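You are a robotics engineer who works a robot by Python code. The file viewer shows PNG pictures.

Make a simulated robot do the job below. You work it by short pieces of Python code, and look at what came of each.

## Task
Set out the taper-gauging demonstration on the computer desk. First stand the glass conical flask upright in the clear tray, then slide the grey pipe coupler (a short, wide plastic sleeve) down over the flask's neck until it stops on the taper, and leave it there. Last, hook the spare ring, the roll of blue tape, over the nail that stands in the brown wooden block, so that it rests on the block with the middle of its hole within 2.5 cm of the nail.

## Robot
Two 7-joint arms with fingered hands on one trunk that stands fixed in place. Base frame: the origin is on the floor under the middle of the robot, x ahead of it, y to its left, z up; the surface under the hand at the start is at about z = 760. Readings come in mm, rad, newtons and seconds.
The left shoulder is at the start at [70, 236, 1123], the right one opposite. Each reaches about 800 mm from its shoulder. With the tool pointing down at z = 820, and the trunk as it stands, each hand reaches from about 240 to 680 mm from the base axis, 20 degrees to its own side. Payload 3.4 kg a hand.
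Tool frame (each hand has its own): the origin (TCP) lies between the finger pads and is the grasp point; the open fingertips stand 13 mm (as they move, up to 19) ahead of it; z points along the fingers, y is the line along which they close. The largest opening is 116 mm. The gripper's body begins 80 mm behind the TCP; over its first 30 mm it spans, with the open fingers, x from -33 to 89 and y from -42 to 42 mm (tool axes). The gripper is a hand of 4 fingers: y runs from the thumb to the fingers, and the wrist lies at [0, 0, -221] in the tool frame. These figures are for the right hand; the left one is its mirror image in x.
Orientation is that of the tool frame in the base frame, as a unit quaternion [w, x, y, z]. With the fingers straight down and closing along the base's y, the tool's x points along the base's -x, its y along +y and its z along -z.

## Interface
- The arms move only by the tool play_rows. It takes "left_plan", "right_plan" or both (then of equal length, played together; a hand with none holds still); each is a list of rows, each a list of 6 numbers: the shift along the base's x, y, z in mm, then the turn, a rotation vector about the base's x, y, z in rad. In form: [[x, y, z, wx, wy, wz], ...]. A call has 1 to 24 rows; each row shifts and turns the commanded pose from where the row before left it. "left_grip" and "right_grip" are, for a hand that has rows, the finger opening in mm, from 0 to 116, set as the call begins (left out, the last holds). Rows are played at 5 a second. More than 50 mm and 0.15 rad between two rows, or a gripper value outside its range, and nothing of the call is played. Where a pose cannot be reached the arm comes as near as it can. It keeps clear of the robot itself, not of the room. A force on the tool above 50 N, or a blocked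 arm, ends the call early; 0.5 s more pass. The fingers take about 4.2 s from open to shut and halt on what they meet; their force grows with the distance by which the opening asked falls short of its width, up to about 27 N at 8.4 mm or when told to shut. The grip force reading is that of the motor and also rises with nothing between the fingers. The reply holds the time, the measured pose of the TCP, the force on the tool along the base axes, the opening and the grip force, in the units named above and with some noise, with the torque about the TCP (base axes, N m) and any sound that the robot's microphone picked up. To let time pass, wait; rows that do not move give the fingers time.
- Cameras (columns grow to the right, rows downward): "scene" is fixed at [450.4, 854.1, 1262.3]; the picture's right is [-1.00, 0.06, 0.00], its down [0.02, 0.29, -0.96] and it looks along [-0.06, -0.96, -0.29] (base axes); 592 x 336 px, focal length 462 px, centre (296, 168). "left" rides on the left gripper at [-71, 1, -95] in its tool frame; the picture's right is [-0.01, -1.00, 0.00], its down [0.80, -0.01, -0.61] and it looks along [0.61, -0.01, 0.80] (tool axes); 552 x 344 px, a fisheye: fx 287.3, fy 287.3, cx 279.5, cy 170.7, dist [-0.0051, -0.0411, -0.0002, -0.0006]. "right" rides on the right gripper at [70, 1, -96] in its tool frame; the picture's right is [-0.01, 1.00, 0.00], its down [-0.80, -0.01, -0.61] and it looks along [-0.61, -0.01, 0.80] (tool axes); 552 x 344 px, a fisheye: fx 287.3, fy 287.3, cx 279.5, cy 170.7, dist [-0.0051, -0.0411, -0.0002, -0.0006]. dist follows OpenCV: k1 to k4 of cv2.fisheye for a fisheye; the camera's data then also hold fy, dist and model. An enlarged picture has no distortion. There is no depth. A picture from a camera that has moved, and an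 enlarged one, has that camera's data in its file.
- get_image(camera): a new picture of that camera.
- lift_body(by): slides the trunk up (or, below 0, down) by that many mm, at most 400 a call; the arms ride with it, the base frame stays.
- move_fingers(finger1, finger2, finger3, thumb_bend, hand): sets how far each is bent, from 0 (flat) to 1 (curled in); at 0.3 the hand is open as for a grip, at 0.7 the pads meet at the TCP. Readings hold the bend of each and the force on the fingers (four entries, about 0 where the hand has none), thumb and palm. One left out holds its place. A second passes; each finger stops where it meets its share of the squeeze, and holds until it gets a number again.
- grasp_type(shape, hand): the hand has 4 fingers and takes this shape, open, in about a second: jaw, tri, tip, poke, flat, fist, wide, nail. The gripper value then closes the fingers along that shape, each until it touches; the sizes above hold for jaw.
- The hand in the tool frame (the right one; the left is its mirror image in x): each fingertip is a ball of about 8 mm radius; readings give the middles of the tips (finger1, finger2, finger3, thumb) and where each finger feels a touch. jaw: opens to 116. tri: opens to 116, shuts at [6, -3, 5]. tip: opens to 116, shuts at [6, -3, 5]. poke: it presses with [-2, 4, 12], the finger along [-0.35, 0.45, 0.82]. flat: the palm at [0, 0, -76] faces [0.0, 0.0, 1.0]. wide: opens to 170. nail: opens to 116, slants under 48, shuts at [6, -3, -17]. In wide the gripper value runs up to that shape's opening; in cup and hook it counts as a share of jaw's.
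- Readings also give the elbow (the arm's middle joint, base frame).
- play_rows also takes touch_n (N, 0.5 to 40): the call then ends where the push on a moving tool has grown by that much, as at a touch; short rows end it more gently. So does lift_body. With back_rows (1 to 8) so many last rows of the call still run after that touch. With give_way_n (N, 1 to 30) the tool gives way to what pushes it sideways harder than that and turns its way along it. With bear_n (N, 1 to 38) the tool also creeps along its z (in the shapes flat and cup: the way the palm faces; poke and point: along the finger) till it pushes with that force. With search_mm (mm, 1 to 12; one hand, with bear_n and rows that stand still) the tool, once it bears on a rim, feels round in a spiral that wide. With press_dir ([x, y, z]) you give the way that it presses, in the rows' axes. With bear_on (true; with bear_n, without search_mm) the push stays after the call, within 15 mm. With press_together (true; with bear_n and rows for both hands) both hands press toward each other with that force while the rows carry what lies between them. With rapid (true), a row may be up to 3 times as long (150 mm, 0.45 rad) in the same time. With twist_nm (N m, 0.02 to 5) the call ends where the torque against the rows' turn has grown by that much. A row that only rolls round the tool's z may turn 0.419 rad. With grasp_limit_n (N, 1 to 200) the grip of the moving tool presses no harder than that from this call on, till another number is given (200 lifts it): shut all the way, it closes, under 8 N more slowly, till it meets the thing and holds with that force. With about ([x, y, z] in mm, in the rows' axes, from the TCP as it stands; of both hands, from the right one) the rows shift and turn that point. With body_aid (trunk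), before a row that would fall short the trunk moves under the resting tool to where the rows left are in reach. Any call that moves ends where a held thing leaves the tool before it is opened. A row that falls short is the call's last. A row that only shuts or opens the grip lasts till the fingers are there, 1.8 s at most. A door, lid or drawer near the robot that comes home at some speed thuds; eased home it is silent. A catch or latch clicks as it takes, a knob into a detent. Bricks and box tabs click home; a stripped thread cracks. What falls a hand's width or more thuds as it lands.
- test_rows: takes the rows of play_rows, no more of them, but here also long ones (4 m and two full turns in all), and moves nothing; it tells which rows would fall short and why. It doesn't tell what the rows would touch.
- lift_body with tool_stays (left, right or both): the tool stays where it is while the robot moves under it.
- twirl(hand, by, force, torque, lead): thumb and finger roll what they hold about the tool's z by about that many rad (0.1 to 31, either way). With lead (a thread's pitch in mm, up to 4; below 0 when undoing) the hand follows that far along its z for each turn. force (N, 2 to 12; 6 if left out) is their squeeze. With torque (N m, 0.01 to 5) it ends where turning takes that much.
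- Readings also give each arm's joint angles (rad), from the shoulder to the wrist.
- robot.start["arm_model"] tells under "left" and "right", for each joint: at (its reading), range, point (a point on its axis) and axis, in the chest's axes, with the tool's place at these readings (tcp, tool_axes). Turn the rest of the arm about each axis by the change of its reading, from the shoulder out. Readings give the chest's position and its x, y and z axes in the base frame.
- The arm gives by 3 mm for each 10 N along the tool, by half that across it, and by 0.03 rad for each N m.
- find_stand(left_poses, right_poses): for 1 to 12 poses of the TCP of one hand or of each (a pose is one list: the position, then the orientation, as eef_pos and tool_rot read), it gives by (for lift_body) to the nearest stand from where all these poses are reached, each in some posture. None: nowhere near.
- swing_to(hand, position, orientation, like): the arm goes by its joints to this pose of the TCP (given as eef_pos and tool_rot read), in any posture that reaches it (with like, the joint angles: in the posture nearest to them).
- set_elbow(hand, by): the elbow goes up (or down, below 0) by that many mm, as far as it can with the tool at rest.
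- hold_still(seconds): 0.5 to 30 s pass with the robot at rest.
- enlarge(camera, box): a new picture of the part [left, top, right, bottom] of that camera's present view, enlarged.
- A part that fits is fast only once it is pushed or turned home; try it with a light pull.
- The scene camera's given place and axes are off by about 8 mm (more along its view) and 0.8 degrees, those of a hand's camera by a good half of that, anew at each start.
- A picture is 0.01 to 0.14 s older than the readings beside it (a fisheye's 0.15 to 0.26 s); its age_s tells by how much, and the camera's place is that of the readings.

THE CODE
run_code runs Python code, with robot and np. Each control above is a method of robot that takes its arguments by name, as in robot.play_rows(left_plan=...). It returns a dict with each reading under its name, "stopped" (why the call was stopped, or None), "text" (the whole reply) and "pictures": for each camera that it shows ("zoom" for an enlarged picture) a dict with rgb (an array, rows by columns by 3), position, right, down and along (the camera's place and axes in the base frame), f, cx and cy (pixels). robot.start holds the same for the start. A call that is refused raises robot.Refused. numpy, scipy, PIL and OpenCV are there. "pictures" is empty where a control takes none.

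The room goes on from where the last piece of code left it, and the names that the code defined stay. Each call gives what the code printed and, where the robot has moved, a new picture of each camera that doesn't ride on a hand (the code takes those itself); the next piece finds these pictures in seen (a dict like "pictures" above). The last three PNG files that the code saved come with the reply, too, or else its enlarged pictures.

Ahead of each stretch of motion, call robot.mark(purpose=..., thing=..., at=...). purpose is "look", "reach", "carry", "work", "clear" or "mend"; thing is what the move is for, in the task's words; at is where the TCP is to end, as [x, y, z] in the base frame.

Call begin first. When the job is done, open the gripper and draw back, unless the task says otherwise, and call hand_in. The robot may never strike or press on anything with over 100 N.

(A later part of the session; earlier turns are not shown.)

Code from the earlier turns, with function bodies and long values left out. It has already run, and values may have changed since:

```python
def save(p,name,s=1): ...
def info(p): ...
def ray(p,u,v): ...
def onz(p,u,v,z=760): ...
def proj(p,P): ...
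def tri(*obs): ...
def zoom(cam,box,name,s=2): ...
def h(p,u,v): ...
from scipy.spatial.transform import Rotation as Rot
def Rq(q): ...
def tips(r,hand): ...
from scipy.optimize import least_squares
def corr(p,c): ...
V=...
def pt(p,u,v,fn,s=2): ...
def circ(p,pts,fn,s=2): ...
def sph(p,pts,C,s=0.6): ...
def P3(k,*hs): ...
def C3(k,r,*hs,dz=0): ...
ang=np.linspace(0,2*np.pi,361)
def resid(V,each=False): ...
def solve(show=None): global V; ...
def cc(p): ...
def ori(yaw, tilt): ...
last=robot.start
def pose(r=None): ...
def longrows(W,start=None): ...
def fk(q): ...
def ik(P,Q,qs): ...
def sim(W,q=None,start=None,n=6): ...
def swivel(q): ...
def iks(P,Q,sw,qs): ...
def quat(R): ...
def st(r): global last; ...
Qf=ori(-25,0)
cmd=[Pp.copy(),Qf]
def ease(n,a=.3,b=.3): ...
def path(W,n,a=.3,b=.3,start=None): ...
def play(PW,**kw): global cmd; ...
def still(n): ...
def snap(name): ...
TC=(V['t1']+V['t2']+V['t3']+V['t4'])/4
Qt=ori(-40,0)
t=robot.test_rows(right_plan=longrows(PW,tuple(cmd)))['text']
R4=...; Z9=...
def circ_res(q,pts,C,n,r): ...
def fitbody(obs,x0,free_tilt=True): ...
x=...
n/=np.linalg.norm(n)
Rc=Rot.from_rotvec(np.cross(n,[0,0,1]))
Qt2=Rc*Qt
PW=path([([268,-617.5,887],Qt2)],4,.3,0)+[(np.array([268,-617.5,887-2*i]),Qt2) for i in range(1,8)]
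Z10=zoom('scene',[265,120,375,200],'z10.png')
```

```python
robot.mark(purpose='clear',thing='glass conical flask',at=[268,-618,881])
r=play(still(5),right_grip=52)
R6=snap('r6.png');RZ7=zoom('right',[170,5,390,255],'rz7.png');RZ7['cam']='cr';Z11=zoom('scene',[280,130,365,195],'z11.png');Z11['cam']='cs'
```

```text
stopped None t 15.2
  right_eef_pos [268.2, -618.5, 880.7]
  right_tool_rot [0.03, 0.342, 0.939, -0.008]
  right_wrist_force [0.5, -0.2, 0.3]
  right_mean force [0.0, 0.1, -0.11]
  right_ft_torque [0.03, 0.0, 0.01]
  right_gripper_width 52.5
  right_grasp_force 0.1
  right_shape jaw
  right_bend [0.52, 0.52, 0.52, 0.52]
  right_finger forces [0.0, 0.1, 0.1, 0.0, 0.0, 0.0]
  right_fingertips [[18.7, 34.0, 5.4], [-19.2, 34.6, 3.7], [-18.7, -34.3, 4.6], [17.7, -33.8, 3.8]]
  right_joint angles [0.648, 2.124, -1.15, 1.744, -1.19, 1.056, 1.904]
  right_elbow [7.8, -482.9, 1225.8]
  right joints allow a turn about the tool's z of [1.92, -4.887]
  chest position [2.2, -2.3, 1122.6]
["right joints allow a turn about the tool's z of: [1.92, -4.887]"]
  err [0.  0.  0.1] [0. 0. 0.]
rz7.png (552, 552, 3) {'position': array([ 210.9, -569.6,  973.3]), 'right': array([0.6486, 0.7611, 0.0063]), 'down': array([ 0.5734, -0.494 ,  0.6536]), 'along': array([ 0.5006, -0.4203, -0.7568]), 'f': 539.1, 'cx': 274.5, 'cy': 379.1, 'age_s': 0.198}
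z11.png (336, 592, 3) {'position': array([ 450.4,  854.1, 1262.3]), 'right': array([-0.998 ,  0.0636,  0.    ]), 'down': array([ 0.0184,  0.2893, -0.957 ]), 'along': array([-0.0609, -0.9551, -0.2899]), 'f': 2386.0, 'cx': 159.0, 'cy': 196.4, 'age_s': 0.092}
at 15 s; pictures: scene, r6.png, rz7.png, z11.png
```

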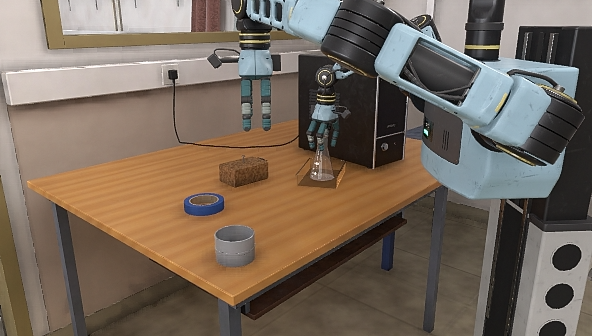

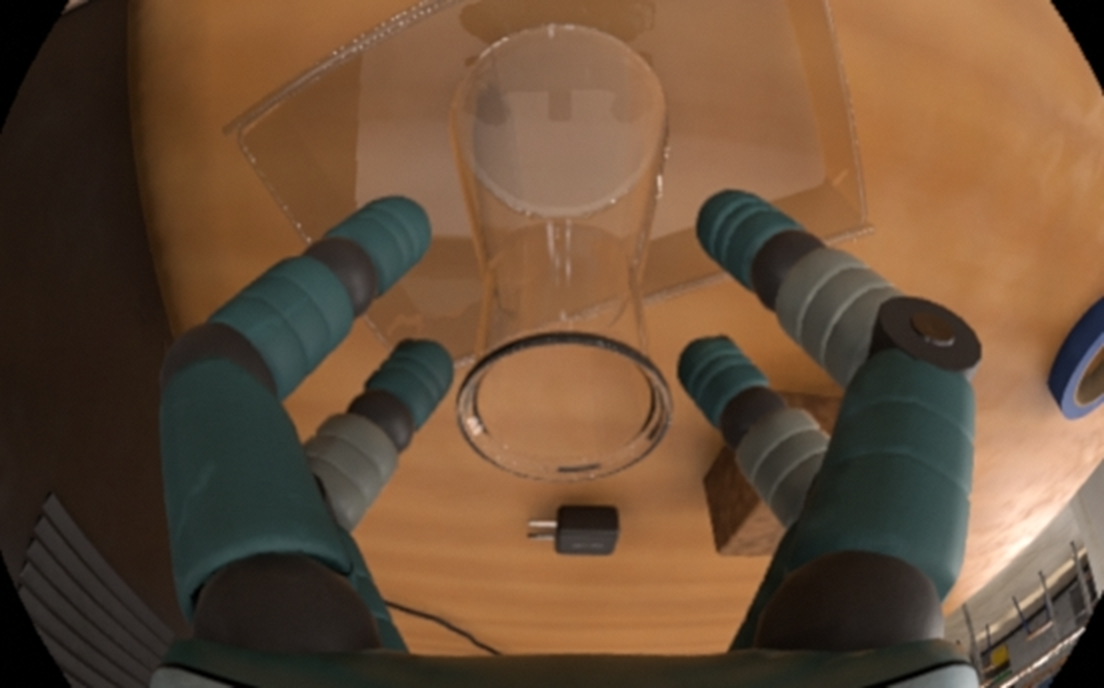

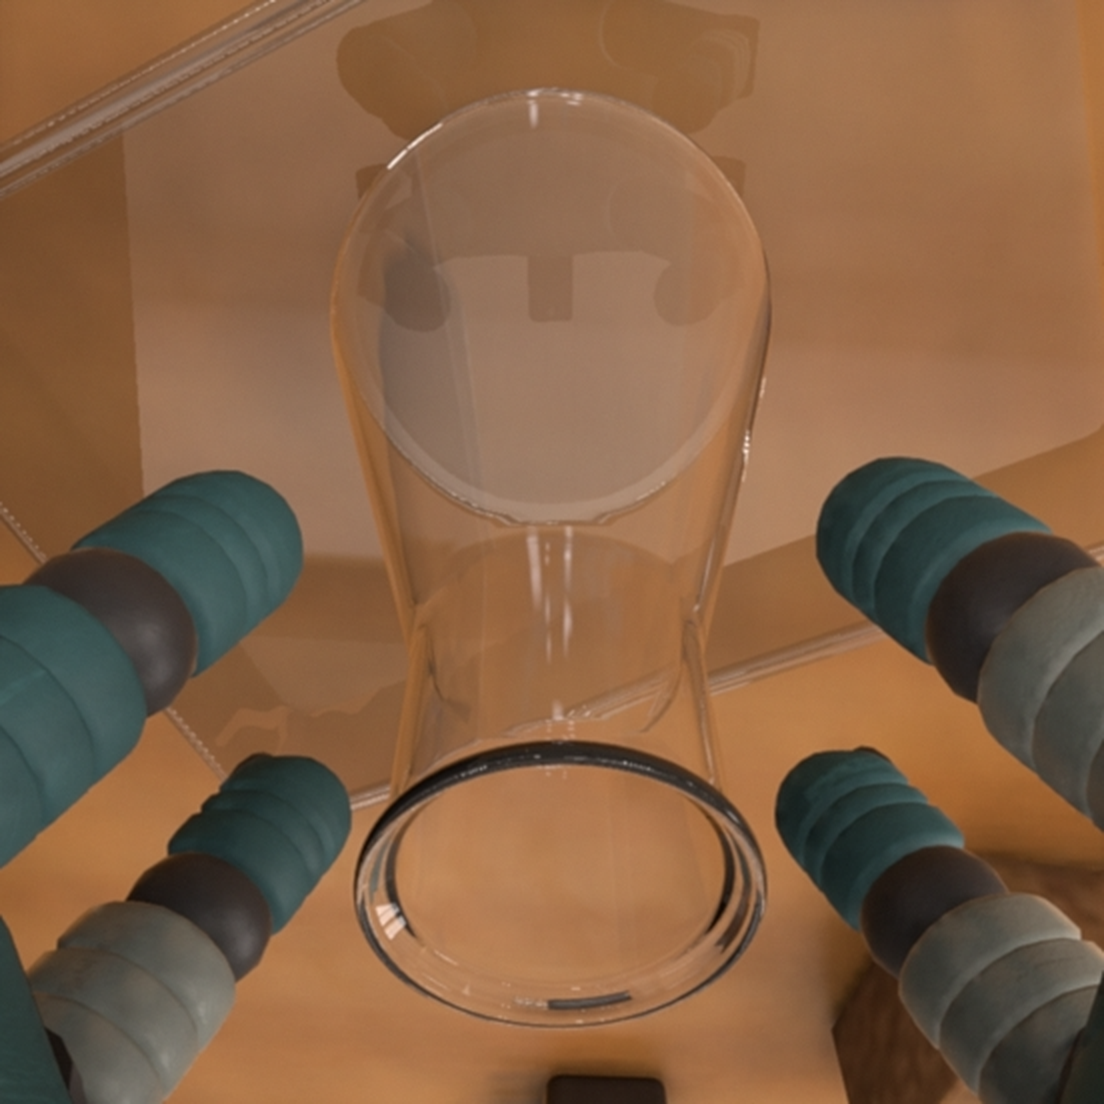

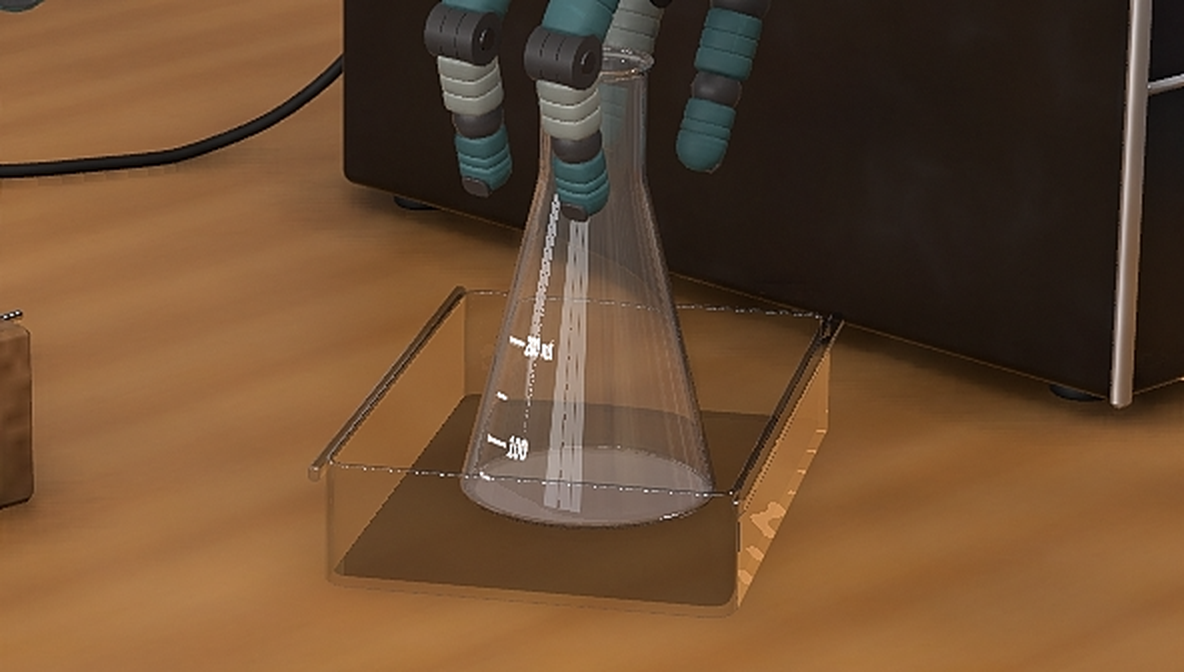

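```python
obsF=[(RZ7,[(354,890),(769,885),(565,740),(565,1026),(420,778),(705,778)],143.1,19.1,.4),(RZ7,[(550,88),(331,315),(772,305),(390,163),(710,155),(555,526)],2,41.8,.5),(Z11,[(460,488),(714,490),(590,528)],2,41.8,1),(Z11,[(656,62)],143.1,19.1,1)]
x=fitbody(obsF,[268,-618,763]);xF=fitbody(obsF,[268,-618,763],False)
TILT=46;Qc=ori(15,TILT);zc=Qc.apply([0,0,1])
Pc=np.r_[V['cp'],796.5]-5*zc;Ppre=Pc-50*zc;print(Pc,Ppre)
PW=path([([269,-617,925],ori(-40,2)),([300,-590,945],ori(-35,8)),([450,-380,915],ori(-10,30)),([487,-150,862],ori(12,45)),(Ppre,Qc)],24,.25,.25)
print(np.array([p for p,_ in PW]).round())
rows=np.array(longrows(PW,tuple(cmd)));print(np.linalg.norm(rows[:,:3],axis=1).max(),np.linalg.norm(rows[:,3:],axis=1).max())
print(robot.test_rows(right_plan=rows.tolist())['text'])
def tcp_over(z,yw): 
    Q=ori(yw,TILT);P=np.r_[xF[:2],0]-5*Q.apply([0,0,1]);P[2]=z;return P,Q
for y1,y2 in [(-24,-24),(-32,-24),(-40,-24)]:
    W2=PW[3::3]+[PW[-1],(Pc,Qc),([525,-120,850],ori(12,TILT)),([500,-380,920],ori(-15,TILT)),([360,-560,968],ori(y1+5,TILT)),tcp_over(968,y1),tcp_over(807,y2)]
    print(y1,y2,robot.test_rows(right_plan=longrows(W2,tuple(cmd)))['text'].split('\n')[0])
```

```text
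base [ 269.1 -617.4  763.3] lean deg [-0.1 -0.3] res [-0.3  0.  -0.   1.1 -0.1 -0.  -0.7 -0.  -0.1 -1.  -0.4 -2.2 -0.6 -0.1
  1.2  1.2 -0.  -0. ]
base [ 269.  -617.8  763.3] lean deg [-0. -0.] res [ 0.1 -0.5 -0.2  1.1  0.2 -0.5 -0.5 -0.6  0.5 -1.2  0.2 -2.4 -0.4 -0.2
  1.2  1.2 -0.  -0. ]
[522.84695903 -84.87646257 799.97329185] [488.10551448 -94.18540459 834.70621038]
[[ 268. -618.  885.]
 [ 268. -618.  900.]
 [ 269. -617.  923.]
 [ 282. -606.  939.]
 [ 301. -589.  945.]
 [ 322. -567.  944.]
 [ 344. -544.  942.]
 [ 365. -520.  939.]
 [ 386. -495.  935.]
 [ 405. -468.  931.]
 [ 423. -441.  926.]
 [ 438. -412.  921.]
 [ 450. -382.  915.]
 [ 458. -351.  910.]
 [ 465. -320.  904.]
 [ 471. -288.  898.]
 [ 477. -257.  891.]
 [ 481. -224.  884.]
 [ 485. -191.  875.]
 [ 487. -159.  865.]
 [ 488. -132.  855.]
 [ 488. -111.  844.]
 [ 488.  -99.  837.]
 [ 488.  -94.  835.]]
34.46715000255066 0.08239020179357387
every row is in reach
right fingertips at the last pose, as now bent (base frame): [[470.0, -63.0, 817.0], [495.0, -57.0, 845.0], [513.0, -122.0, 845.0], [487.0, -129.0, 819.0]]
-24 -24 right hand would fall short: row 13 (row 13: joint 2 at its end (1 is at the shoulder); short by 13.0 mm and 0.0 rad; another posture of the arm reaches the last pose; with body_aid the robot looks for a place from which the rows are in reach)
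-32 -24 right hand would fall short: row 13 (row 13: joint 2 at its end (1 is at the shoulder); short by 11.0 mm and 0.0 rad; another posture of the arm reaches the last pose; with body_aid the robot looks for a place from which the rows are in reach)
-40 -24 right hand would fall short: row 14 (row 14: joint 2 at its end (1 is at the shoulder); short by 160.0 mm and 0.279 rad; another posture of the arm reaches the last pose; with body_aid the robot looks for a place from which the rows are in reach)
at 15 s; pictures: scene
```

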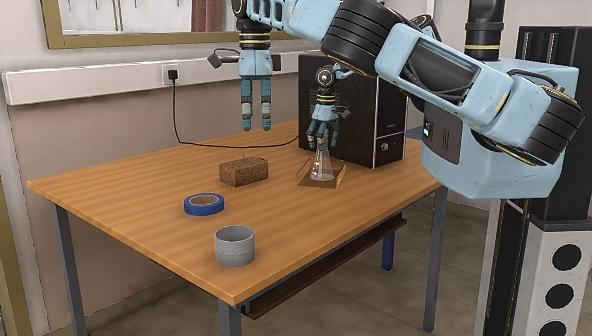

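```python
robot.mark(purpose='reach',thing='grey pipe coupler',at=Pc.round().tolist())
r=play(PW,right_grip=112)
R7=snap('r7.png');RZ8=zoom('right',[170,20,390,220],'rz8.png');RZ8['cam']='cr';Z12=zoom('scene',[190,150,380,275],'z12.png');Z12['cam']='cs'
```

```text
stopped None t 20.7
  right_eef_pos [486.2, -95.2, 835.3]
  right_tool_rot [0.388, -0.119, 0.913, 0.047]
  right_wrist_force [0.1, -0.4, -0.4]
  right_ft_torque [-0.04, 0.01, 0.01]
  right_gripper_width 112.8
  right_grasp_force 0.0
  right_shape jaw
  right_bend [0.32, 0.31, 0.31, 0.31]
  right_finger forces [0.1, 0.0, 0.1, 0.1, 0.0, 0.0]
  right_fingertips [[18.5, 64.2, 5.7], [-18.9, 64.3, 5.1], [-19.6, -63.8, 4.8], [17.5, -64.0, 4.8]]
  right_joint angles [0.777, 0.82, -1.246, 2.218, -2.866, 1.251, 2.686]
  right_elbow [219.2, -418.0, 986.5]
  right joints allow a turn about the tool's z of [0.349, -6.283]
  chest position [2.8, -1.3, 1122.9]
["right joints allow a turn about the tool's z of: [0.349, -6.283]"]
  err [-1.9 -1.   0.6] [-0.006 -0.002 -0.005]
rz8.png (552, 552, 3) {'position': array([ 373.4, -124.3,  854.3]), 'right': array([-2.500e-01,  9.682e-01,  1.000e-04]), 'down': array([0.1122, 0.0289, 0.9932]), 'along': array([ 0.9617,  0.2484, -0.116 ]), 'f': 608.5, 'cx': 274.3, 'cy': 409.3, 'age_s': 0.201}
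z12.png (336, 592, 3) {'position': array([ 450.4,  854.1, 1262.3]), 'right': array([-0.998 ,  0.0636,  0.    ]), 'down': array([ 0.0184,  0.2893, -0.957 ]), 'along': array([-0.0609, -0.9551, -0.2899]), 'f': 1240.7, 'cx': 325.6, 'cy': 48.4, 'age_s': 0.095}
at 21 s; pictures: scene, r7.png, rz8.png, z12.png
```

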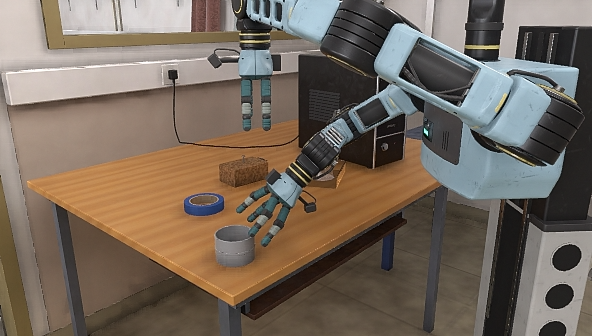

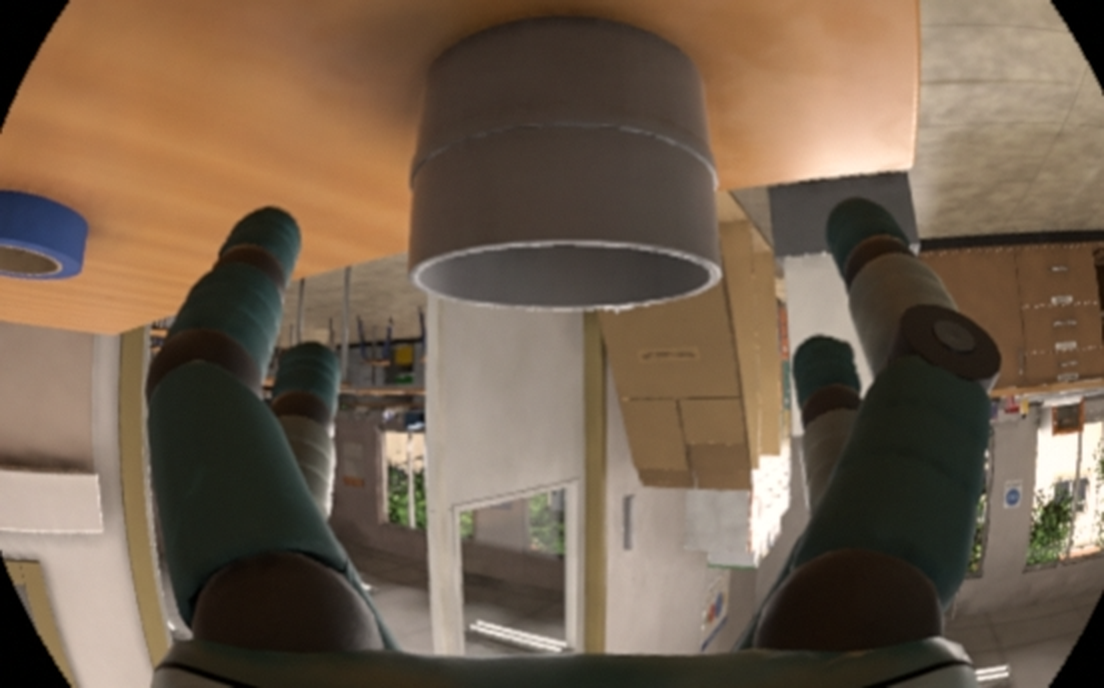

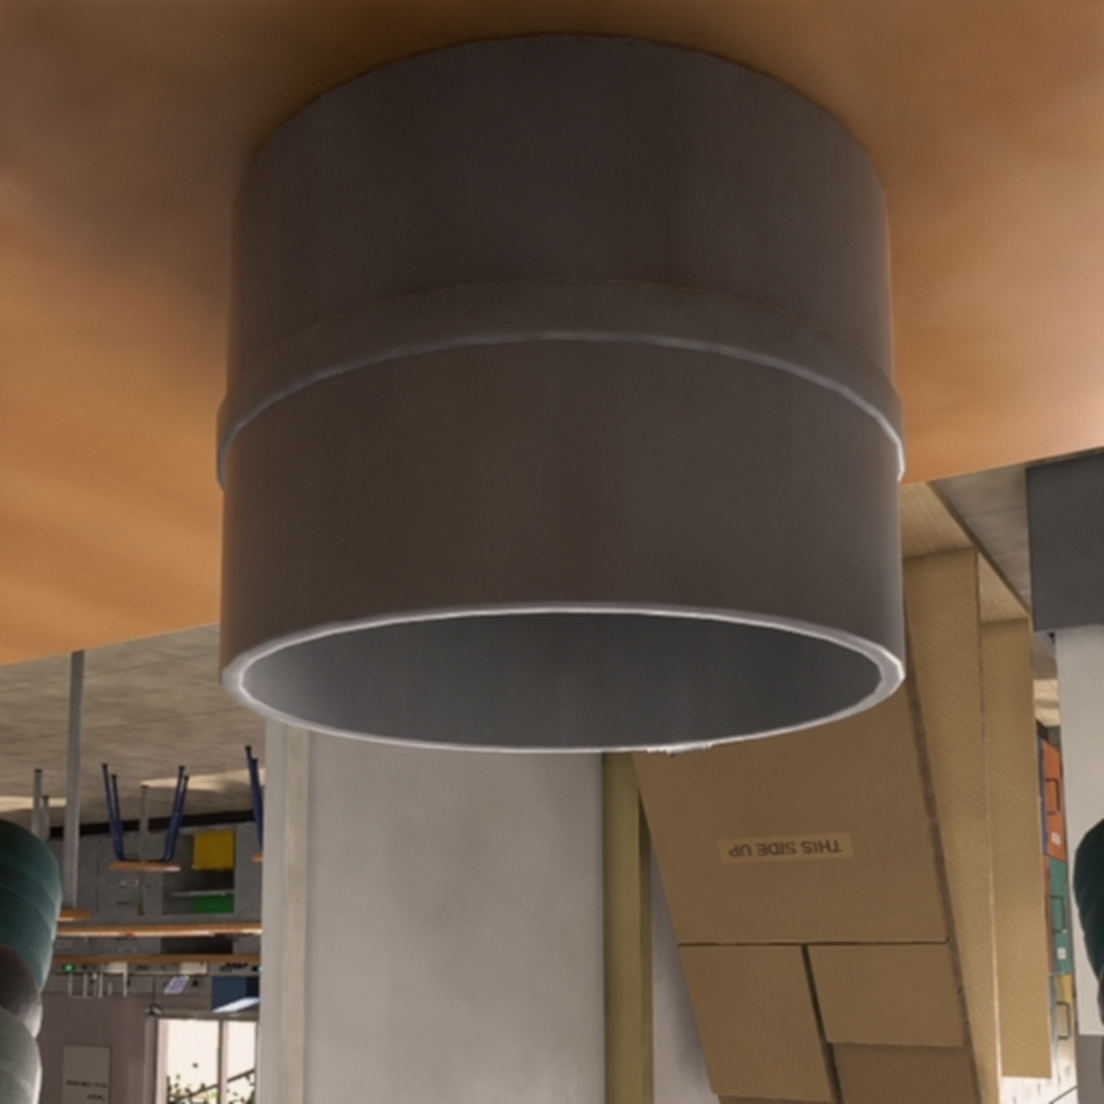

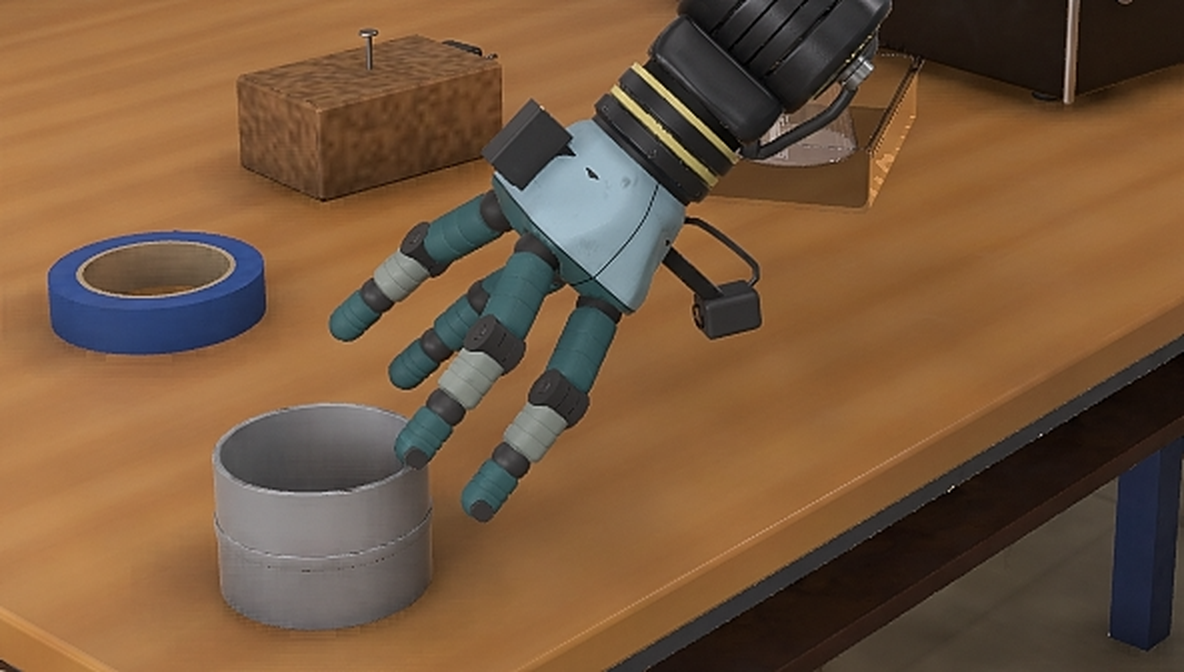

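```python
circ(RZ8,[(221,680),(905,672),(560,601),(560,753),(350,624),(780,620)],C3('cp','cpr','cph'),4)
circ(RZ8,[(243,681),(882,674),(560,612),(560,747)],C3('cp','cpi','cph'),4)
circ(RZ8,[(555,34),(350,80),(770,77)],C3('cp','cpr'),4)
solve(['cs','cr','zt','cp','cph','cpr','cpi','frb','tp','nail'])
xc=fitbody([(RZ8,[(221,680),(905,672),(560,601),(560,753),(350,624),(780,620)],V['cph'][0],V['cpr'][0],1),(RZ8,[(555,34),(350,80),(770,77)],0,V['cpr'][0],1)],[526,-84,760],False)
p,R=pose();q=cc(Z12)
def fb(b):
    P=np.array([[b[0],b[1],b[3]],[b[0],b[2],b[3]],[b[0],b[1],b[4]],[b[0],b[2],b[4]]])
    return np.r_[(proj(q,p+R.apply(P))*2-np.array([[481,152],[494,166],[533,98],[546,111]])).ravel(),(b[1]+b[2])*.3]
s=least_squares(fb,[-50,-6,6,-92,-125]);print(s.x.round(1),s.fun.round(1))
Pc=np.r_[V['cp'],796.5]-5*zc
PW=path([(Pc,Qc)],6)
print(robot.test_rows(right_plan=longrows(PW,tuple(cmd)))['text'])
```

```text
rms 0.5762277413224915
cs [ -0.6  -2.    7.1 -11.7   0.4   1.6] [1.1 1.  2.  0.9 1.  1.6]
cr [-0.4 -0.   0.4 -4.3 -3.3  8.5] [0.4 0.3 0.4 1.1 1.  1.5]
zt [761.1] [0.5]
frb [41.8] [0.3]
nail [ 529.4 -621.1] [0.6 0.7]
tp [ 631.5 -380.1] [0.6 0.6]
cp [526.2 -83.9] [0.5 0.4]
cph [59.3] [0.3]
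cpr [43.5] [0.2]
cpi [40.8] [0.2]
base [526.  -83.9 761.3] lean deg [0. 0.] res [-0.6 -0.5  1.3 -0.1 -1.  -0.9  0.5  0.2 -0.1  0.   0. ]
[ -51.3   -9.3    9.3  -93.1 -123.5] [ 0.8 -0.  -0.3  0.5 -0.1 -0.6 -0.4  0.1 -0. ]
every row is in reach
right fingertips at the last pose, as now bent (base frame): [[497.0, -25.0, 783.0], [523.0, -18.0, 810.0], [555.0, -142.0, 810.0], [531.0, -148.0, 784.0]]
at 21 s; pictures: scene
```

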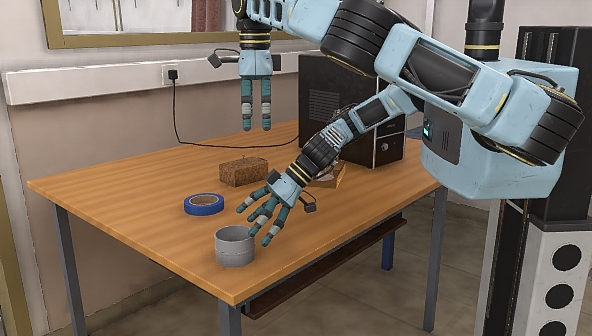

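```python
Pc=np.r_[V['cp'],798]-5*zc
cmd[0]=cmd[0]+np.array([-1.0,-0.5,0.3])
r=play(path([(Pc,Qc)],6),right_grip=102)
R8=snap('r8.png');print(tips(last,'right').round(1),tips(last,'right').mean(0))
```

```text
stopped None t 22.8
  right_eef_pos [523.9, -83.4, 801.7]
  right_tool_rot [0.388, -0.119, 0.913, 0.047]
  right_wrist_force [0.7, 0.1, -0.2]
  right_ft_torque [0.01, 0.0, 0.02]
  right_gripper_width 101.0
  right_grasp_force 0.1
  right_shape jaw
  right_bend [0.35, 0.35, 0.35, 0.36]
  right_finger forces [0.0, 0.1, 0.0, 0.0, 0.1, 0.0]
  right_fingertips [[18.5, 59.3, 5.5], [-18.4, 59.2, 5.3], [-18.7, -58.4, 4.6], [18.1, -58.9, 4.3]]
  right_joint angles [0.916, 0.744, -1.415, 2.011, -2.862, 1.119, 2.758]
  right_elbow [249.8, -399.7, 991.9]
  right joints allow a turn about the tool's z of [0.175, -6.283]
  chest position [3.0, -1.2, 1122.4]
["right joints allow a turn about the tool's z of: [0.175, -6.283]"]
  err [1.2 1.4 0.2] [-0.006 -0.002 -0.005]
[[ 500.3  -28.4  784.2]
 [ 524.9  -21.9  810.9]
 [ 554.5 -135.7  812.3]
 [ 529.7 -142.9  786.1]] [527.34030501 -82.21018148 798.36685084]
at 23 s; pictures: scene, r8.png
```

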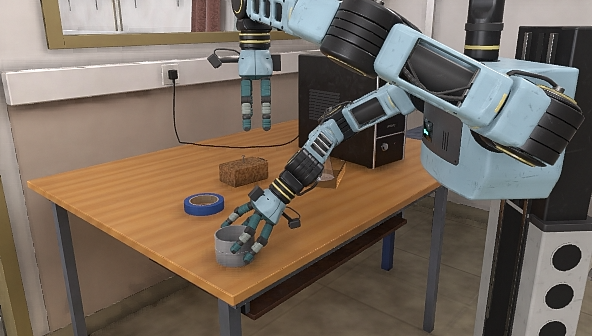

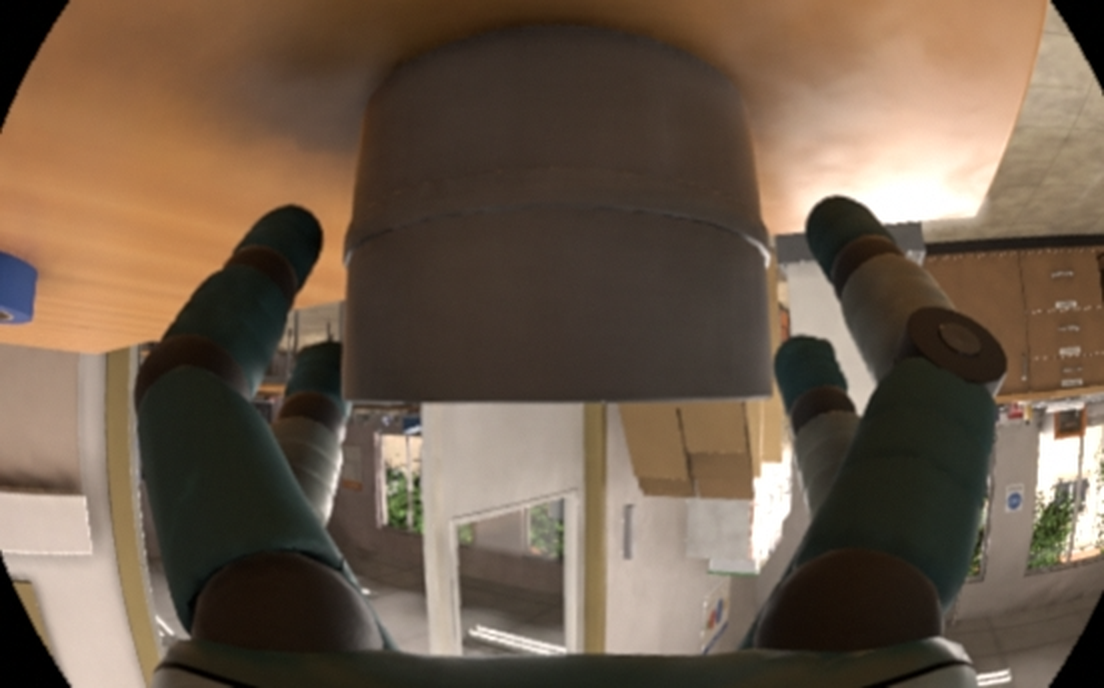

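```python
r=play(still(5),right_grip=0,grasp_limit_n=10)
R9=snap('r9.png');Z13=zoom('scene',[190,195,330,275],'z13.png');Z13['cam']='cs';print(tips(last,'right').round(1))
```

```text
stopped None t 25.2
  right_eef_pos [523.6, -83.8, 802.9]
  right_tool_rot [0.386, -0.12, 0.913, 0.049]
  right_wrist_force [0.2, 0.2, 1.0]
  right_mean force [-0.06, -0.07, 0.18]
  right_ft_torque [0.02, 0.04, 0.03]
  right_gripper_width 79.6
  right_grasp_force 9.9
  right_shape jaw
  right_bend [0.44, 0.41, 0.44, 0.43]
  right_finger forces [9.5, 9.2, 9.2, 0.0, 8.7, 0.0]
  right_fingertips [[19.3, 45.9, 5.4], [-19.5, 49.7, 4.7], [-19.5, -45.6, 5.2], [19.1, -48.5, 5.6]]
  right_touch [[17.4, 40.9, 5.8], [-17.5, 45.5, -1.7], [-17.9, -41.6, -1.3], [15.8, -43.0, 6.6]]
  right_joint angles [0.916, 0.745, -1.414, 2.011, -2.861, 1.119, 2.756]
  right_elbow [247.5, -399.9, 990.8]
  right joints allow a turn about the tool's z of [0.175, -6.283]
  chest position [2.9, -1.2, 1122.4]
["right joints allow a turn about the tool's z of: [0.175, -6.283]"]
  err [0.9 1.  1.4] [-0.004  0.002 -0.002]
z13.png (336, 592, 3) {'position': array([ 450.4,  854.1, 1262.3]), 'right': array([-0.998 ,  0.0636,  0.    ]), 'down': array([ 0.0184,  0.2893, -0.957 ]), 'along': array([-0.0609, -0.9551, -0.2899]), 'f': 1938.6, 'cx': 447.2, 'cy': -113.4, 'age_s': 0.106}
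[[ 502.6  -42.   785.2]
 [ 527.2  -31.4  813.4]
 [ 552.1 -123.4  813.4]
 [ 527.1 -133.1  785.5]]
at 25 s; pictures: scene, r9.png, z13.png
```

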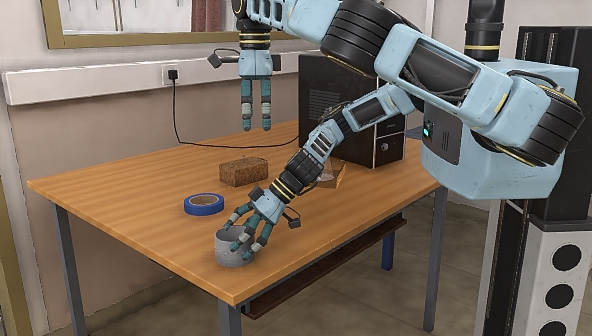

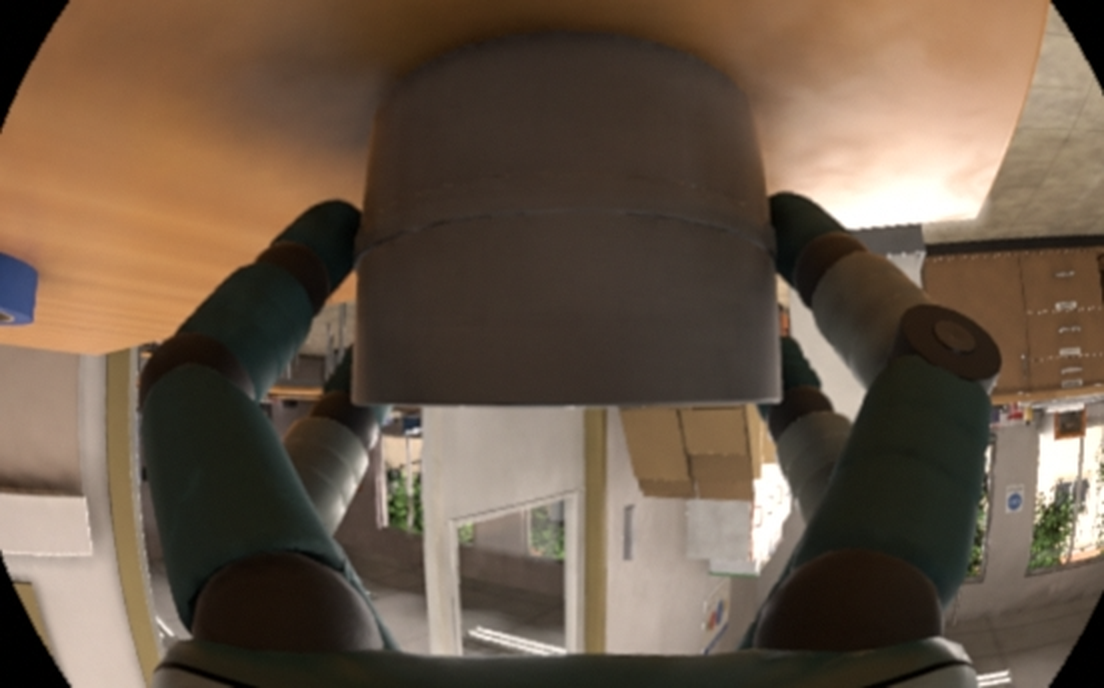

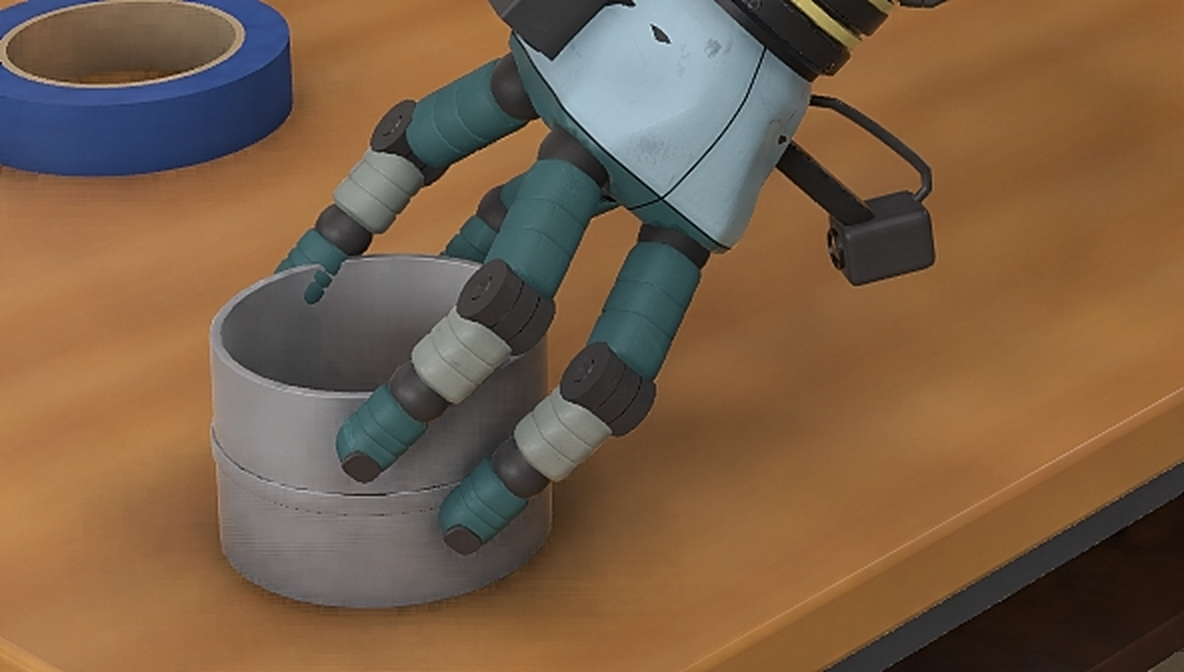

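```python
def cand(y1,mid,pre):
    return path([([522,-95,835],ori(12,TILT)),(mid,ori(-12,TILT)),(pre,ori(y1+3,TILT)),tcp_over(972,y1)],24,.25,.25)
for y1 in (-24,-30):
  for mid,pre in [([480,-380,920],[345,-555,968]),([480,-380,870],[345,-555,960]),([440,-380,880],[335,-555,962]),([520,-400,900],[360,-580,965])]:
    PW=cand(y1,mid,pre)
    print(y1,mid,robot.test_rows(right_plan=longrows(PW,tuple(cmd)))['text'].split('\n')[0])
    print('    ',robot.test_rows(right_plan=longrows(PW[1:21]+[PW[-1],tcp_over(900,y1),tcp_over(808,y1)],tuple(cmd)))['text'].split('\n')[0])
```

```text
-24 [480, -380, 920] right hand would fall short: row 23 (row 23: joint 2 at its end (1 is at the shoulder); short by 8.0 mm and 0.0 rad; another posture of the arm reaches the last pose; with body_aid the robot looks for a place from which the rows are in reach)
     right hand would fall short: row 21 (row 21: joint 2 at its end (1 is at the shoulder); short by 15.0 mm and 0.0 rad; another posture of the arm reaches the last pose; with body_aid the robot looks for a place from which the rows are in reach)
-24 [480, -380, 870] right hand would fall short: row 23 (row 23: joint 2 at its end (1 is at the shoulder); short by 9.0 mm and 0.0 rad; another posture of the arm reaches the last pose; with body_aid the robot looks for a place from which the rows are in reach)
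     right hand would fall short: row 21 (row 21: joint 2 at its end (1 is at the shoulder); short by 16.0 mm and 0.0 rad; another posture of the arm reaches the last pose; with body_aid the robot looks for a place from which the rows are in reach)
-24 [440, -380, 880] right hand would fall short: row 23 (row 23: joint 2 at its end (1 is at the shoulder); short by 10.0 mm and 0.0 rad; another posture of the arm reaches the last pose; with body_aid the robot looks for a place from which the rows are in reach)
     right hand would fall short: row 21 (row 21: joint 2 at its end (1 is at the shoulder); short by 15.0 mm and 0.0 rad; another posture of the arm reaches the last pose; with body_aid the robot looks for a place from which the rows are in reach)
-24 [520, -400, 900] right hand would fall short: row 23, 24 (row 23: joint 2 at its end (1 is at the shoulder); short by 4.0 mm and 0.0 rad; another posture of the arm reaches the last pose; with body_aid the robot looks for a place from which the rows are in reach)
     right hand would fall short: row 21 (row 21: joint 2 at its end (1 is at the shoulder); short by 10.0 mm and 0.0 rad; another posture of the arm reaches the last pose; with body_aid the robot looks for a place from which the rows are in reach)
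-30 [480, -380, 920] right hand would fall short: row 23, 24 (row 23: joint 2 at its end (1 is at the shoulder); short by 7.0 mm and 0.0 rad; another posture of the arm reaches the last pose; with body_aid the robot looks for a place from which the rows are in reach)
     right hand would fall short: row 21, 22 (row 21: joint 2 at its end (1 is at the shoulder); short by 14.0 mm and 0.0 rad; another posture of the arm reaches the last pose; with body_aid the robot looks for a place from which the rows are in reach)
-30 [480, -380, 870] right hand would fall short: row 23, 24 (row 23: joint 2 at its end (1 is at the shoulder); short by 7.0 mm and 0.0 rad; another posture of the arm reaches the last pose; with body_aid the robot looks for a place from which the rows are in reach)
     right hand would fall short: row 21 (row 21: joint 2 at its end (1 is at the shoulder); short by 14.0 mm and 0.0 rad; another posture of the arm reaches the last pose; with body_aid the robot looks for a place from which the rows are in reach)
-30 [440, -380, 880] right hand would fall short: row 23 (row 23: joint 2 at its end (1 is at the shoulder); short by 9.0 mm and 0.0 rad; another posture of the arm reaches the last pose; with body_aid the robot looks for a place from which the rows are in reach)
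     right hand would fall short: row 21, 22 (row 21: joint 2 at its end (1 is at the shoulder); short by 15.0 mm and 0.0 rad; another posture of the arm reaches the last pose; with body_aid the robot looks for a place from which the rows are in reach)
-30 [520, -400, 900] right hand would fall short: row 23, 24 (row 23: joint 2 at its end (1 is at the shoulder); short by 4.0 mm and 0.0 rad; another posture of the arm reaches the last pose; with body_aid the robot looks for a place from which the rows are in reach)
     right hand would fall short: row 21, 22 (row 21: joint 2 at its end (1 is at the shoulder); short by 9.0 mm and 0.0 rad; another posture of the arm reaches the last pose; with body_aid the robot looks for a place from which the rows are in reach)
at 25 s; pictures: scene
```

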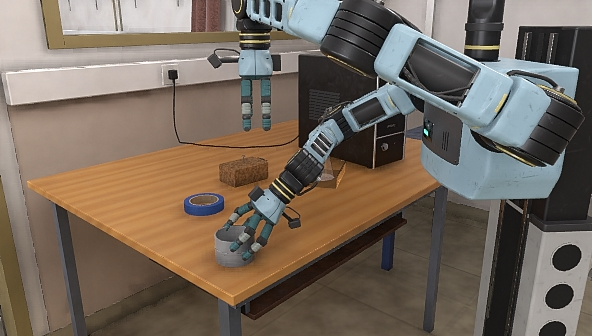

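```python
YW=-26
Pl,Ql=np.array([520,-110,880.]),ori(10,TILT)
ql,e=ik(Pl,Ql,np.array(last['right_joint angles']));print(ql.round(2),e,swivel(ql))
Po,Qo=tcp_over(975,YW)
cb=pose()[1].inv().apply(np.array([527,-82.5,761.5])-pose()[0]);cn=pose()[1].inv().apply([0,0,1])
for sw in (50,35):
    qo,e=iks(Po,Qo,sw,np.array([-0.8,0.53,1.45,2.23,-2,1.39,1.62]));print(sw,qo.round(2),e)
    for s in np.linspace(0,1,13):
        p,R,pts=fk(ql+(qo-ql)*s);c=p+R.apply(cb);print(c.round(),'lean',np.degrees(np.arccos(R.apply(cn)[2])).round(),'dist to flask',np.linalg.norm(c[:2]-xF[:2]).round(),pts[3].round(),pts[5].round())
    sim([tcp_over(890,YW),tcp_over(808,YW)],qo,(Po,Qo))
```

```text
[ 1.02  0.83 -1.31  2.17 -2.69  1.29  2.75] 0.01689151218340704 74.0471091709369
50 [-0.82  0.53  1.46  2.2  -1.93  1.36  1.53] 3.615444912674522e-13
[ 524. -109.  839.] lean 0.0 dist to flask 569.0 [ 248. -420. 1022.] [ 363. -138. 1034.]
[ 525. -100.  856.] lean 6.0 dist to flask 578.0 [ 237. -416.  999.] [ 371. -147. 1052.]
[ 529. -105.  871.] lean 11.0 dist to flask 575.0 [ 221. -414.  977.] [ 378. -168. 1066.]
[ 533. -124.  883.] lean 15.0 dist to flask 560.0 [ 202. -412.  957.] [ 384. -198. 1075.]
[ 536. -156.  889.] lean 19.0 dist to flask 534.0 [ 178. -411.  940.] [ 386. -237. 1078.]
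[ 534. -200.  890.] lean 22.0 dist to flask 495.0 [ 150. -410.  925.] [ 382. -282. 1076.]
[ 526. -254.  886.] lean 24.0 dist to flask 446.0 [ 119. -410.  915.] [ 369. -331. 1071.]
[ 508. -315.  880.] lean 24.0 dist to flask 386.0 [  86. -409.  910.] [ 347. -381. 1065.]
[ 479. -381.  874.] lean 23.0 dist to flask 317.0 [  50. -409.  910.] [ 314. -430. 1061.]
[ 439. -447.  873.] lean 20.0 dist to flask 241.0 [  13. -408.  915.] [ 272. -473. 1063.]
[ 388. -511.  880.] lean 15.0 dist to flask 160.0 [ -23. -406.  927.] [ 223. -508. 1074.]
[ 330. -569.  900.] lean 8.0 dist to flask 78.0 [ -58. -403.  945.] [ 172. -533. 1096.]
[ 269. -617.  934.] lean 0.0 dist to flask 1.0 [ -91. -398.  969.] [ 123. -546. 1129.]
[ 266. -616.  890.] [-0.8   0.37  1.25  2.16 -2.05  1.16  1.41] elb [-100. -362.  946.] wr [ 123. -546. 1044.] d 324.0 0.0
[ 266. -616.  808.] [-0.76  0.28  1.07  2.03 -2.14  0.97  1.28] elb [ -96. -337.  928.] wr [ 123. -546.  962.] d 353.0 0.0
35 [-0.55  0.5   1.43  2.2  -2.06  1.56  1.44] 4.0124202088579445e-13
[ 524. -109.  839.] lean 0.0 dist to flask 569.0 [ 248. -420. 1022.] [ 363. -138. 1034.]
[ 531. -104.  865.] lean 4.0 dist to flask 577.0 [ 240. -416. 1003.] [ 372. -146. 1058.]
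[ 539. -112.  889.] lean 8.0 dist to flask 574.0 [ 229. -412.  983.] [ 380. -166. 1079.]
[ 547. -134.  907.] lean 11.0 dist to flask 558.0 [ 213. -410.  965.] [ 386. -195. 1095.]
[ 551. -168.  920.] lean 14.0 dist to flask 531.0 [ 195. -408.  948.] [ 389. -233. 1105.]
[ 551. -213.  927.] lean 16.0 dist to flask 494.0 [ 173. -407.  934.] [ 386. -277. 1109.]
[ 543. -267.  927.] lean 18.0 dist to flask 446.0 [ 148. -406.  921.] [ 375. -326. 1108.]
[ 526. -327.  922.] lean 18.0 dist to flask 388.0 [ 120. -405.  912.] [ 355. -376. 1104.]
[ 497. -391.  916.] lean 17.0 dist to flask 322.0 [  89. -404.  906.] [ 324. -424. 1099.]
[ 456. -455.  910.] lean 15.0 dist to flask 248.0 [  57. -402.  904.] [ 284. -468. 1097.]
[ 403. -516.  909.] lean 12.0 dist to flask 168.0 [  23. -400.  907.] [ 235. -505. 1099.]
[ 340. -571.  916.] lean 7.0 dist to flask 85.0 [ -11. -396.  914.] [ 180. -531. 1109.]
[ 269. -617.  934.] lean 0.0 dist to flask 1.0 [ -45. -391.  927.] [ 123. -546. 1129.]
[ 266. -616.  890.] [-0.55  0.3   1.28  2.16 -2.16  1.35  1.29] elb [ -56. -343.  903.] wr [ 123. -546. 1044.] d 324.0 0.0
[ 266. -616.  808.] [-0.53  0.17  1.15  2.03 -2.23  1.15  1.13] elb [ -55. -309.  889.] wr [ 123. -546.  962.] d 353.0 0.0
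at 25 s; pictures: none, as the robot has not moved
```

```python
def over(z,yw,tl):
    Q=ori(yw,tl);P=np.r_[xF[:2],0]-5*Q.apply([0,0,1]);P[2]=z;return P,Q
for y1,tl in [(-20,46),(-20,44),(-22,43),(-24,42),(-22,41)]:
    PW=path([([521,-97,835],ori(12,TILT)),([490,-380,915],ori(-10,45)),([350,-565,964],ori(y1+2,tl)),over(965,y1,tl)],22,.25,.25)
    print(y1,tl,robot.test_rows(right_plan=longrows(PW,tuple(cmd)))['text'].split('\n')[0][:130])
    D=path([over(900,y1,TILT),over(808,y1,TILT)],10,start=PW[-1])
    print('    ',robot.test_rows(right_plan=longrows(PW[1::2]+D,tuple(cmd)))['text'].split('\n')[0][:130])
```

```text
-20 46 right hand would fall short: row 21, 22 (row 21: joint 2 at its end (1 is at the shoulder); short by 4.0 mm and 0.0 rad; another p
     right hand would fall short: row 11, 12 (row 11: joint 2 at its end (1 is at the shoulder); short by 7.0 mm and 0.0 rad; another p
-20 44 every row is in reach
     every row is in reach
-22 43 every row is in reach
     every row is in reach
-24 42 every row is in reach
     every row is in reach
-22 41 every row is in reach
     every row is in reach
at 25 s; pictures: scene
```

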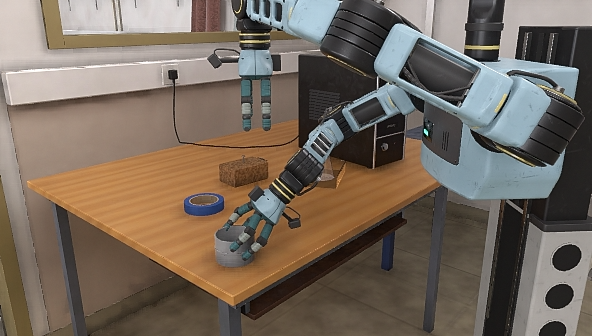

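```python
YW=-22
PW=path([([521,-97,835],ori(12,TILT)),([490,-380,915],ori(-10,45)),([350,-565,965],ori(YW+2,43)),over(966,YW,43)],24,.25,.25)
robot.mark(purpose='carry',thing='grey pipe coupler',at=[266,-616,810])
r=play(PW,grasp_limit_n=8)
R10=snap('r10.png');RZ9=zoom('right',[150,0,410,230],'rz9.png');RZ9['cam']='cr';Z14=zoom('scene',[270,95,400,195],'z14.png');Z14['cam']='cs'
```

```text
stopped None t 30.7
  right_eef_pos [267.3, -615.9, 965.4]
  right_tool_rot [0.358, 0.178, 0.913, -0.075]
  right_wrist_force [0.1, -0.9, -0.2]
  right_ft_torque [0.0, -0.01, 0.01]
  right_gripper_width 79.1
  right_grasp_force 8.1
  right_shape jaw
  right_bend [0.43, 0.41, 0.43, 0.43]
  right_finger forces [7.0, 7.0, 7.2, 0.0, 6.6, 0.0]
  right_fingertips [[19.3, 45.9, 5.4], [-19.5, 49.7, 4.7], [-19.5, -45.6, 5.2], [19.7, -48.0, 3.4]]
  right_touch [[18.0, 40.8, 6.1], [-18.9, 45.5, -1.4], [-18.2, -41.7, -1.8], [16.9, -42.4, 7.3]]
  right_joint angles [1.377, 2.564, -1.513, 2.159, -1.456, 0.689, 1.545]
  right_elbow [-138.5, -409.2, 1167.0]
  right joints allow a turn about the tool's z of [1.396, -4.538]
  chest position [1.7, -2.4, 1122.9]
["right joints allow a turn about the tool's z of: [1.396, -4.538]"]
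  err [ 1.5  0.7 -0.6] [-0.008  0.005 -0.005]
rz9.png (552, 552, 3) {'position': array([ 159.7, -570.6,  989.8]), 'right': array([ 0.3835,  0.9235, -0.003 ]), 'down': array([ 0.1568, -0.0619,  0.9856]), 'along': array([ 0.9102, -0.3784, -0.1686]), 'f': 479.6, 'cx': 274.5, 'cy': 402.9, 'age_s': 0.188}
z14.png (336, 592, 3) {'position': array([ 450.4,  854.1, 1262.3]), 'right': array([-0.998 ,  0.0636,  0.    ]), 'down': array([ 0.0184,  0.2893, -0.957 ]), 'along': array([-0.0609, -0.9551, -0.2899]), 'f': 1550.9, 'cx': 165.0, 'cy': 245.3, 'age_s': 0.082}
at 31 s; pictures: scene, r10.png, rz9.png, z14.png
```

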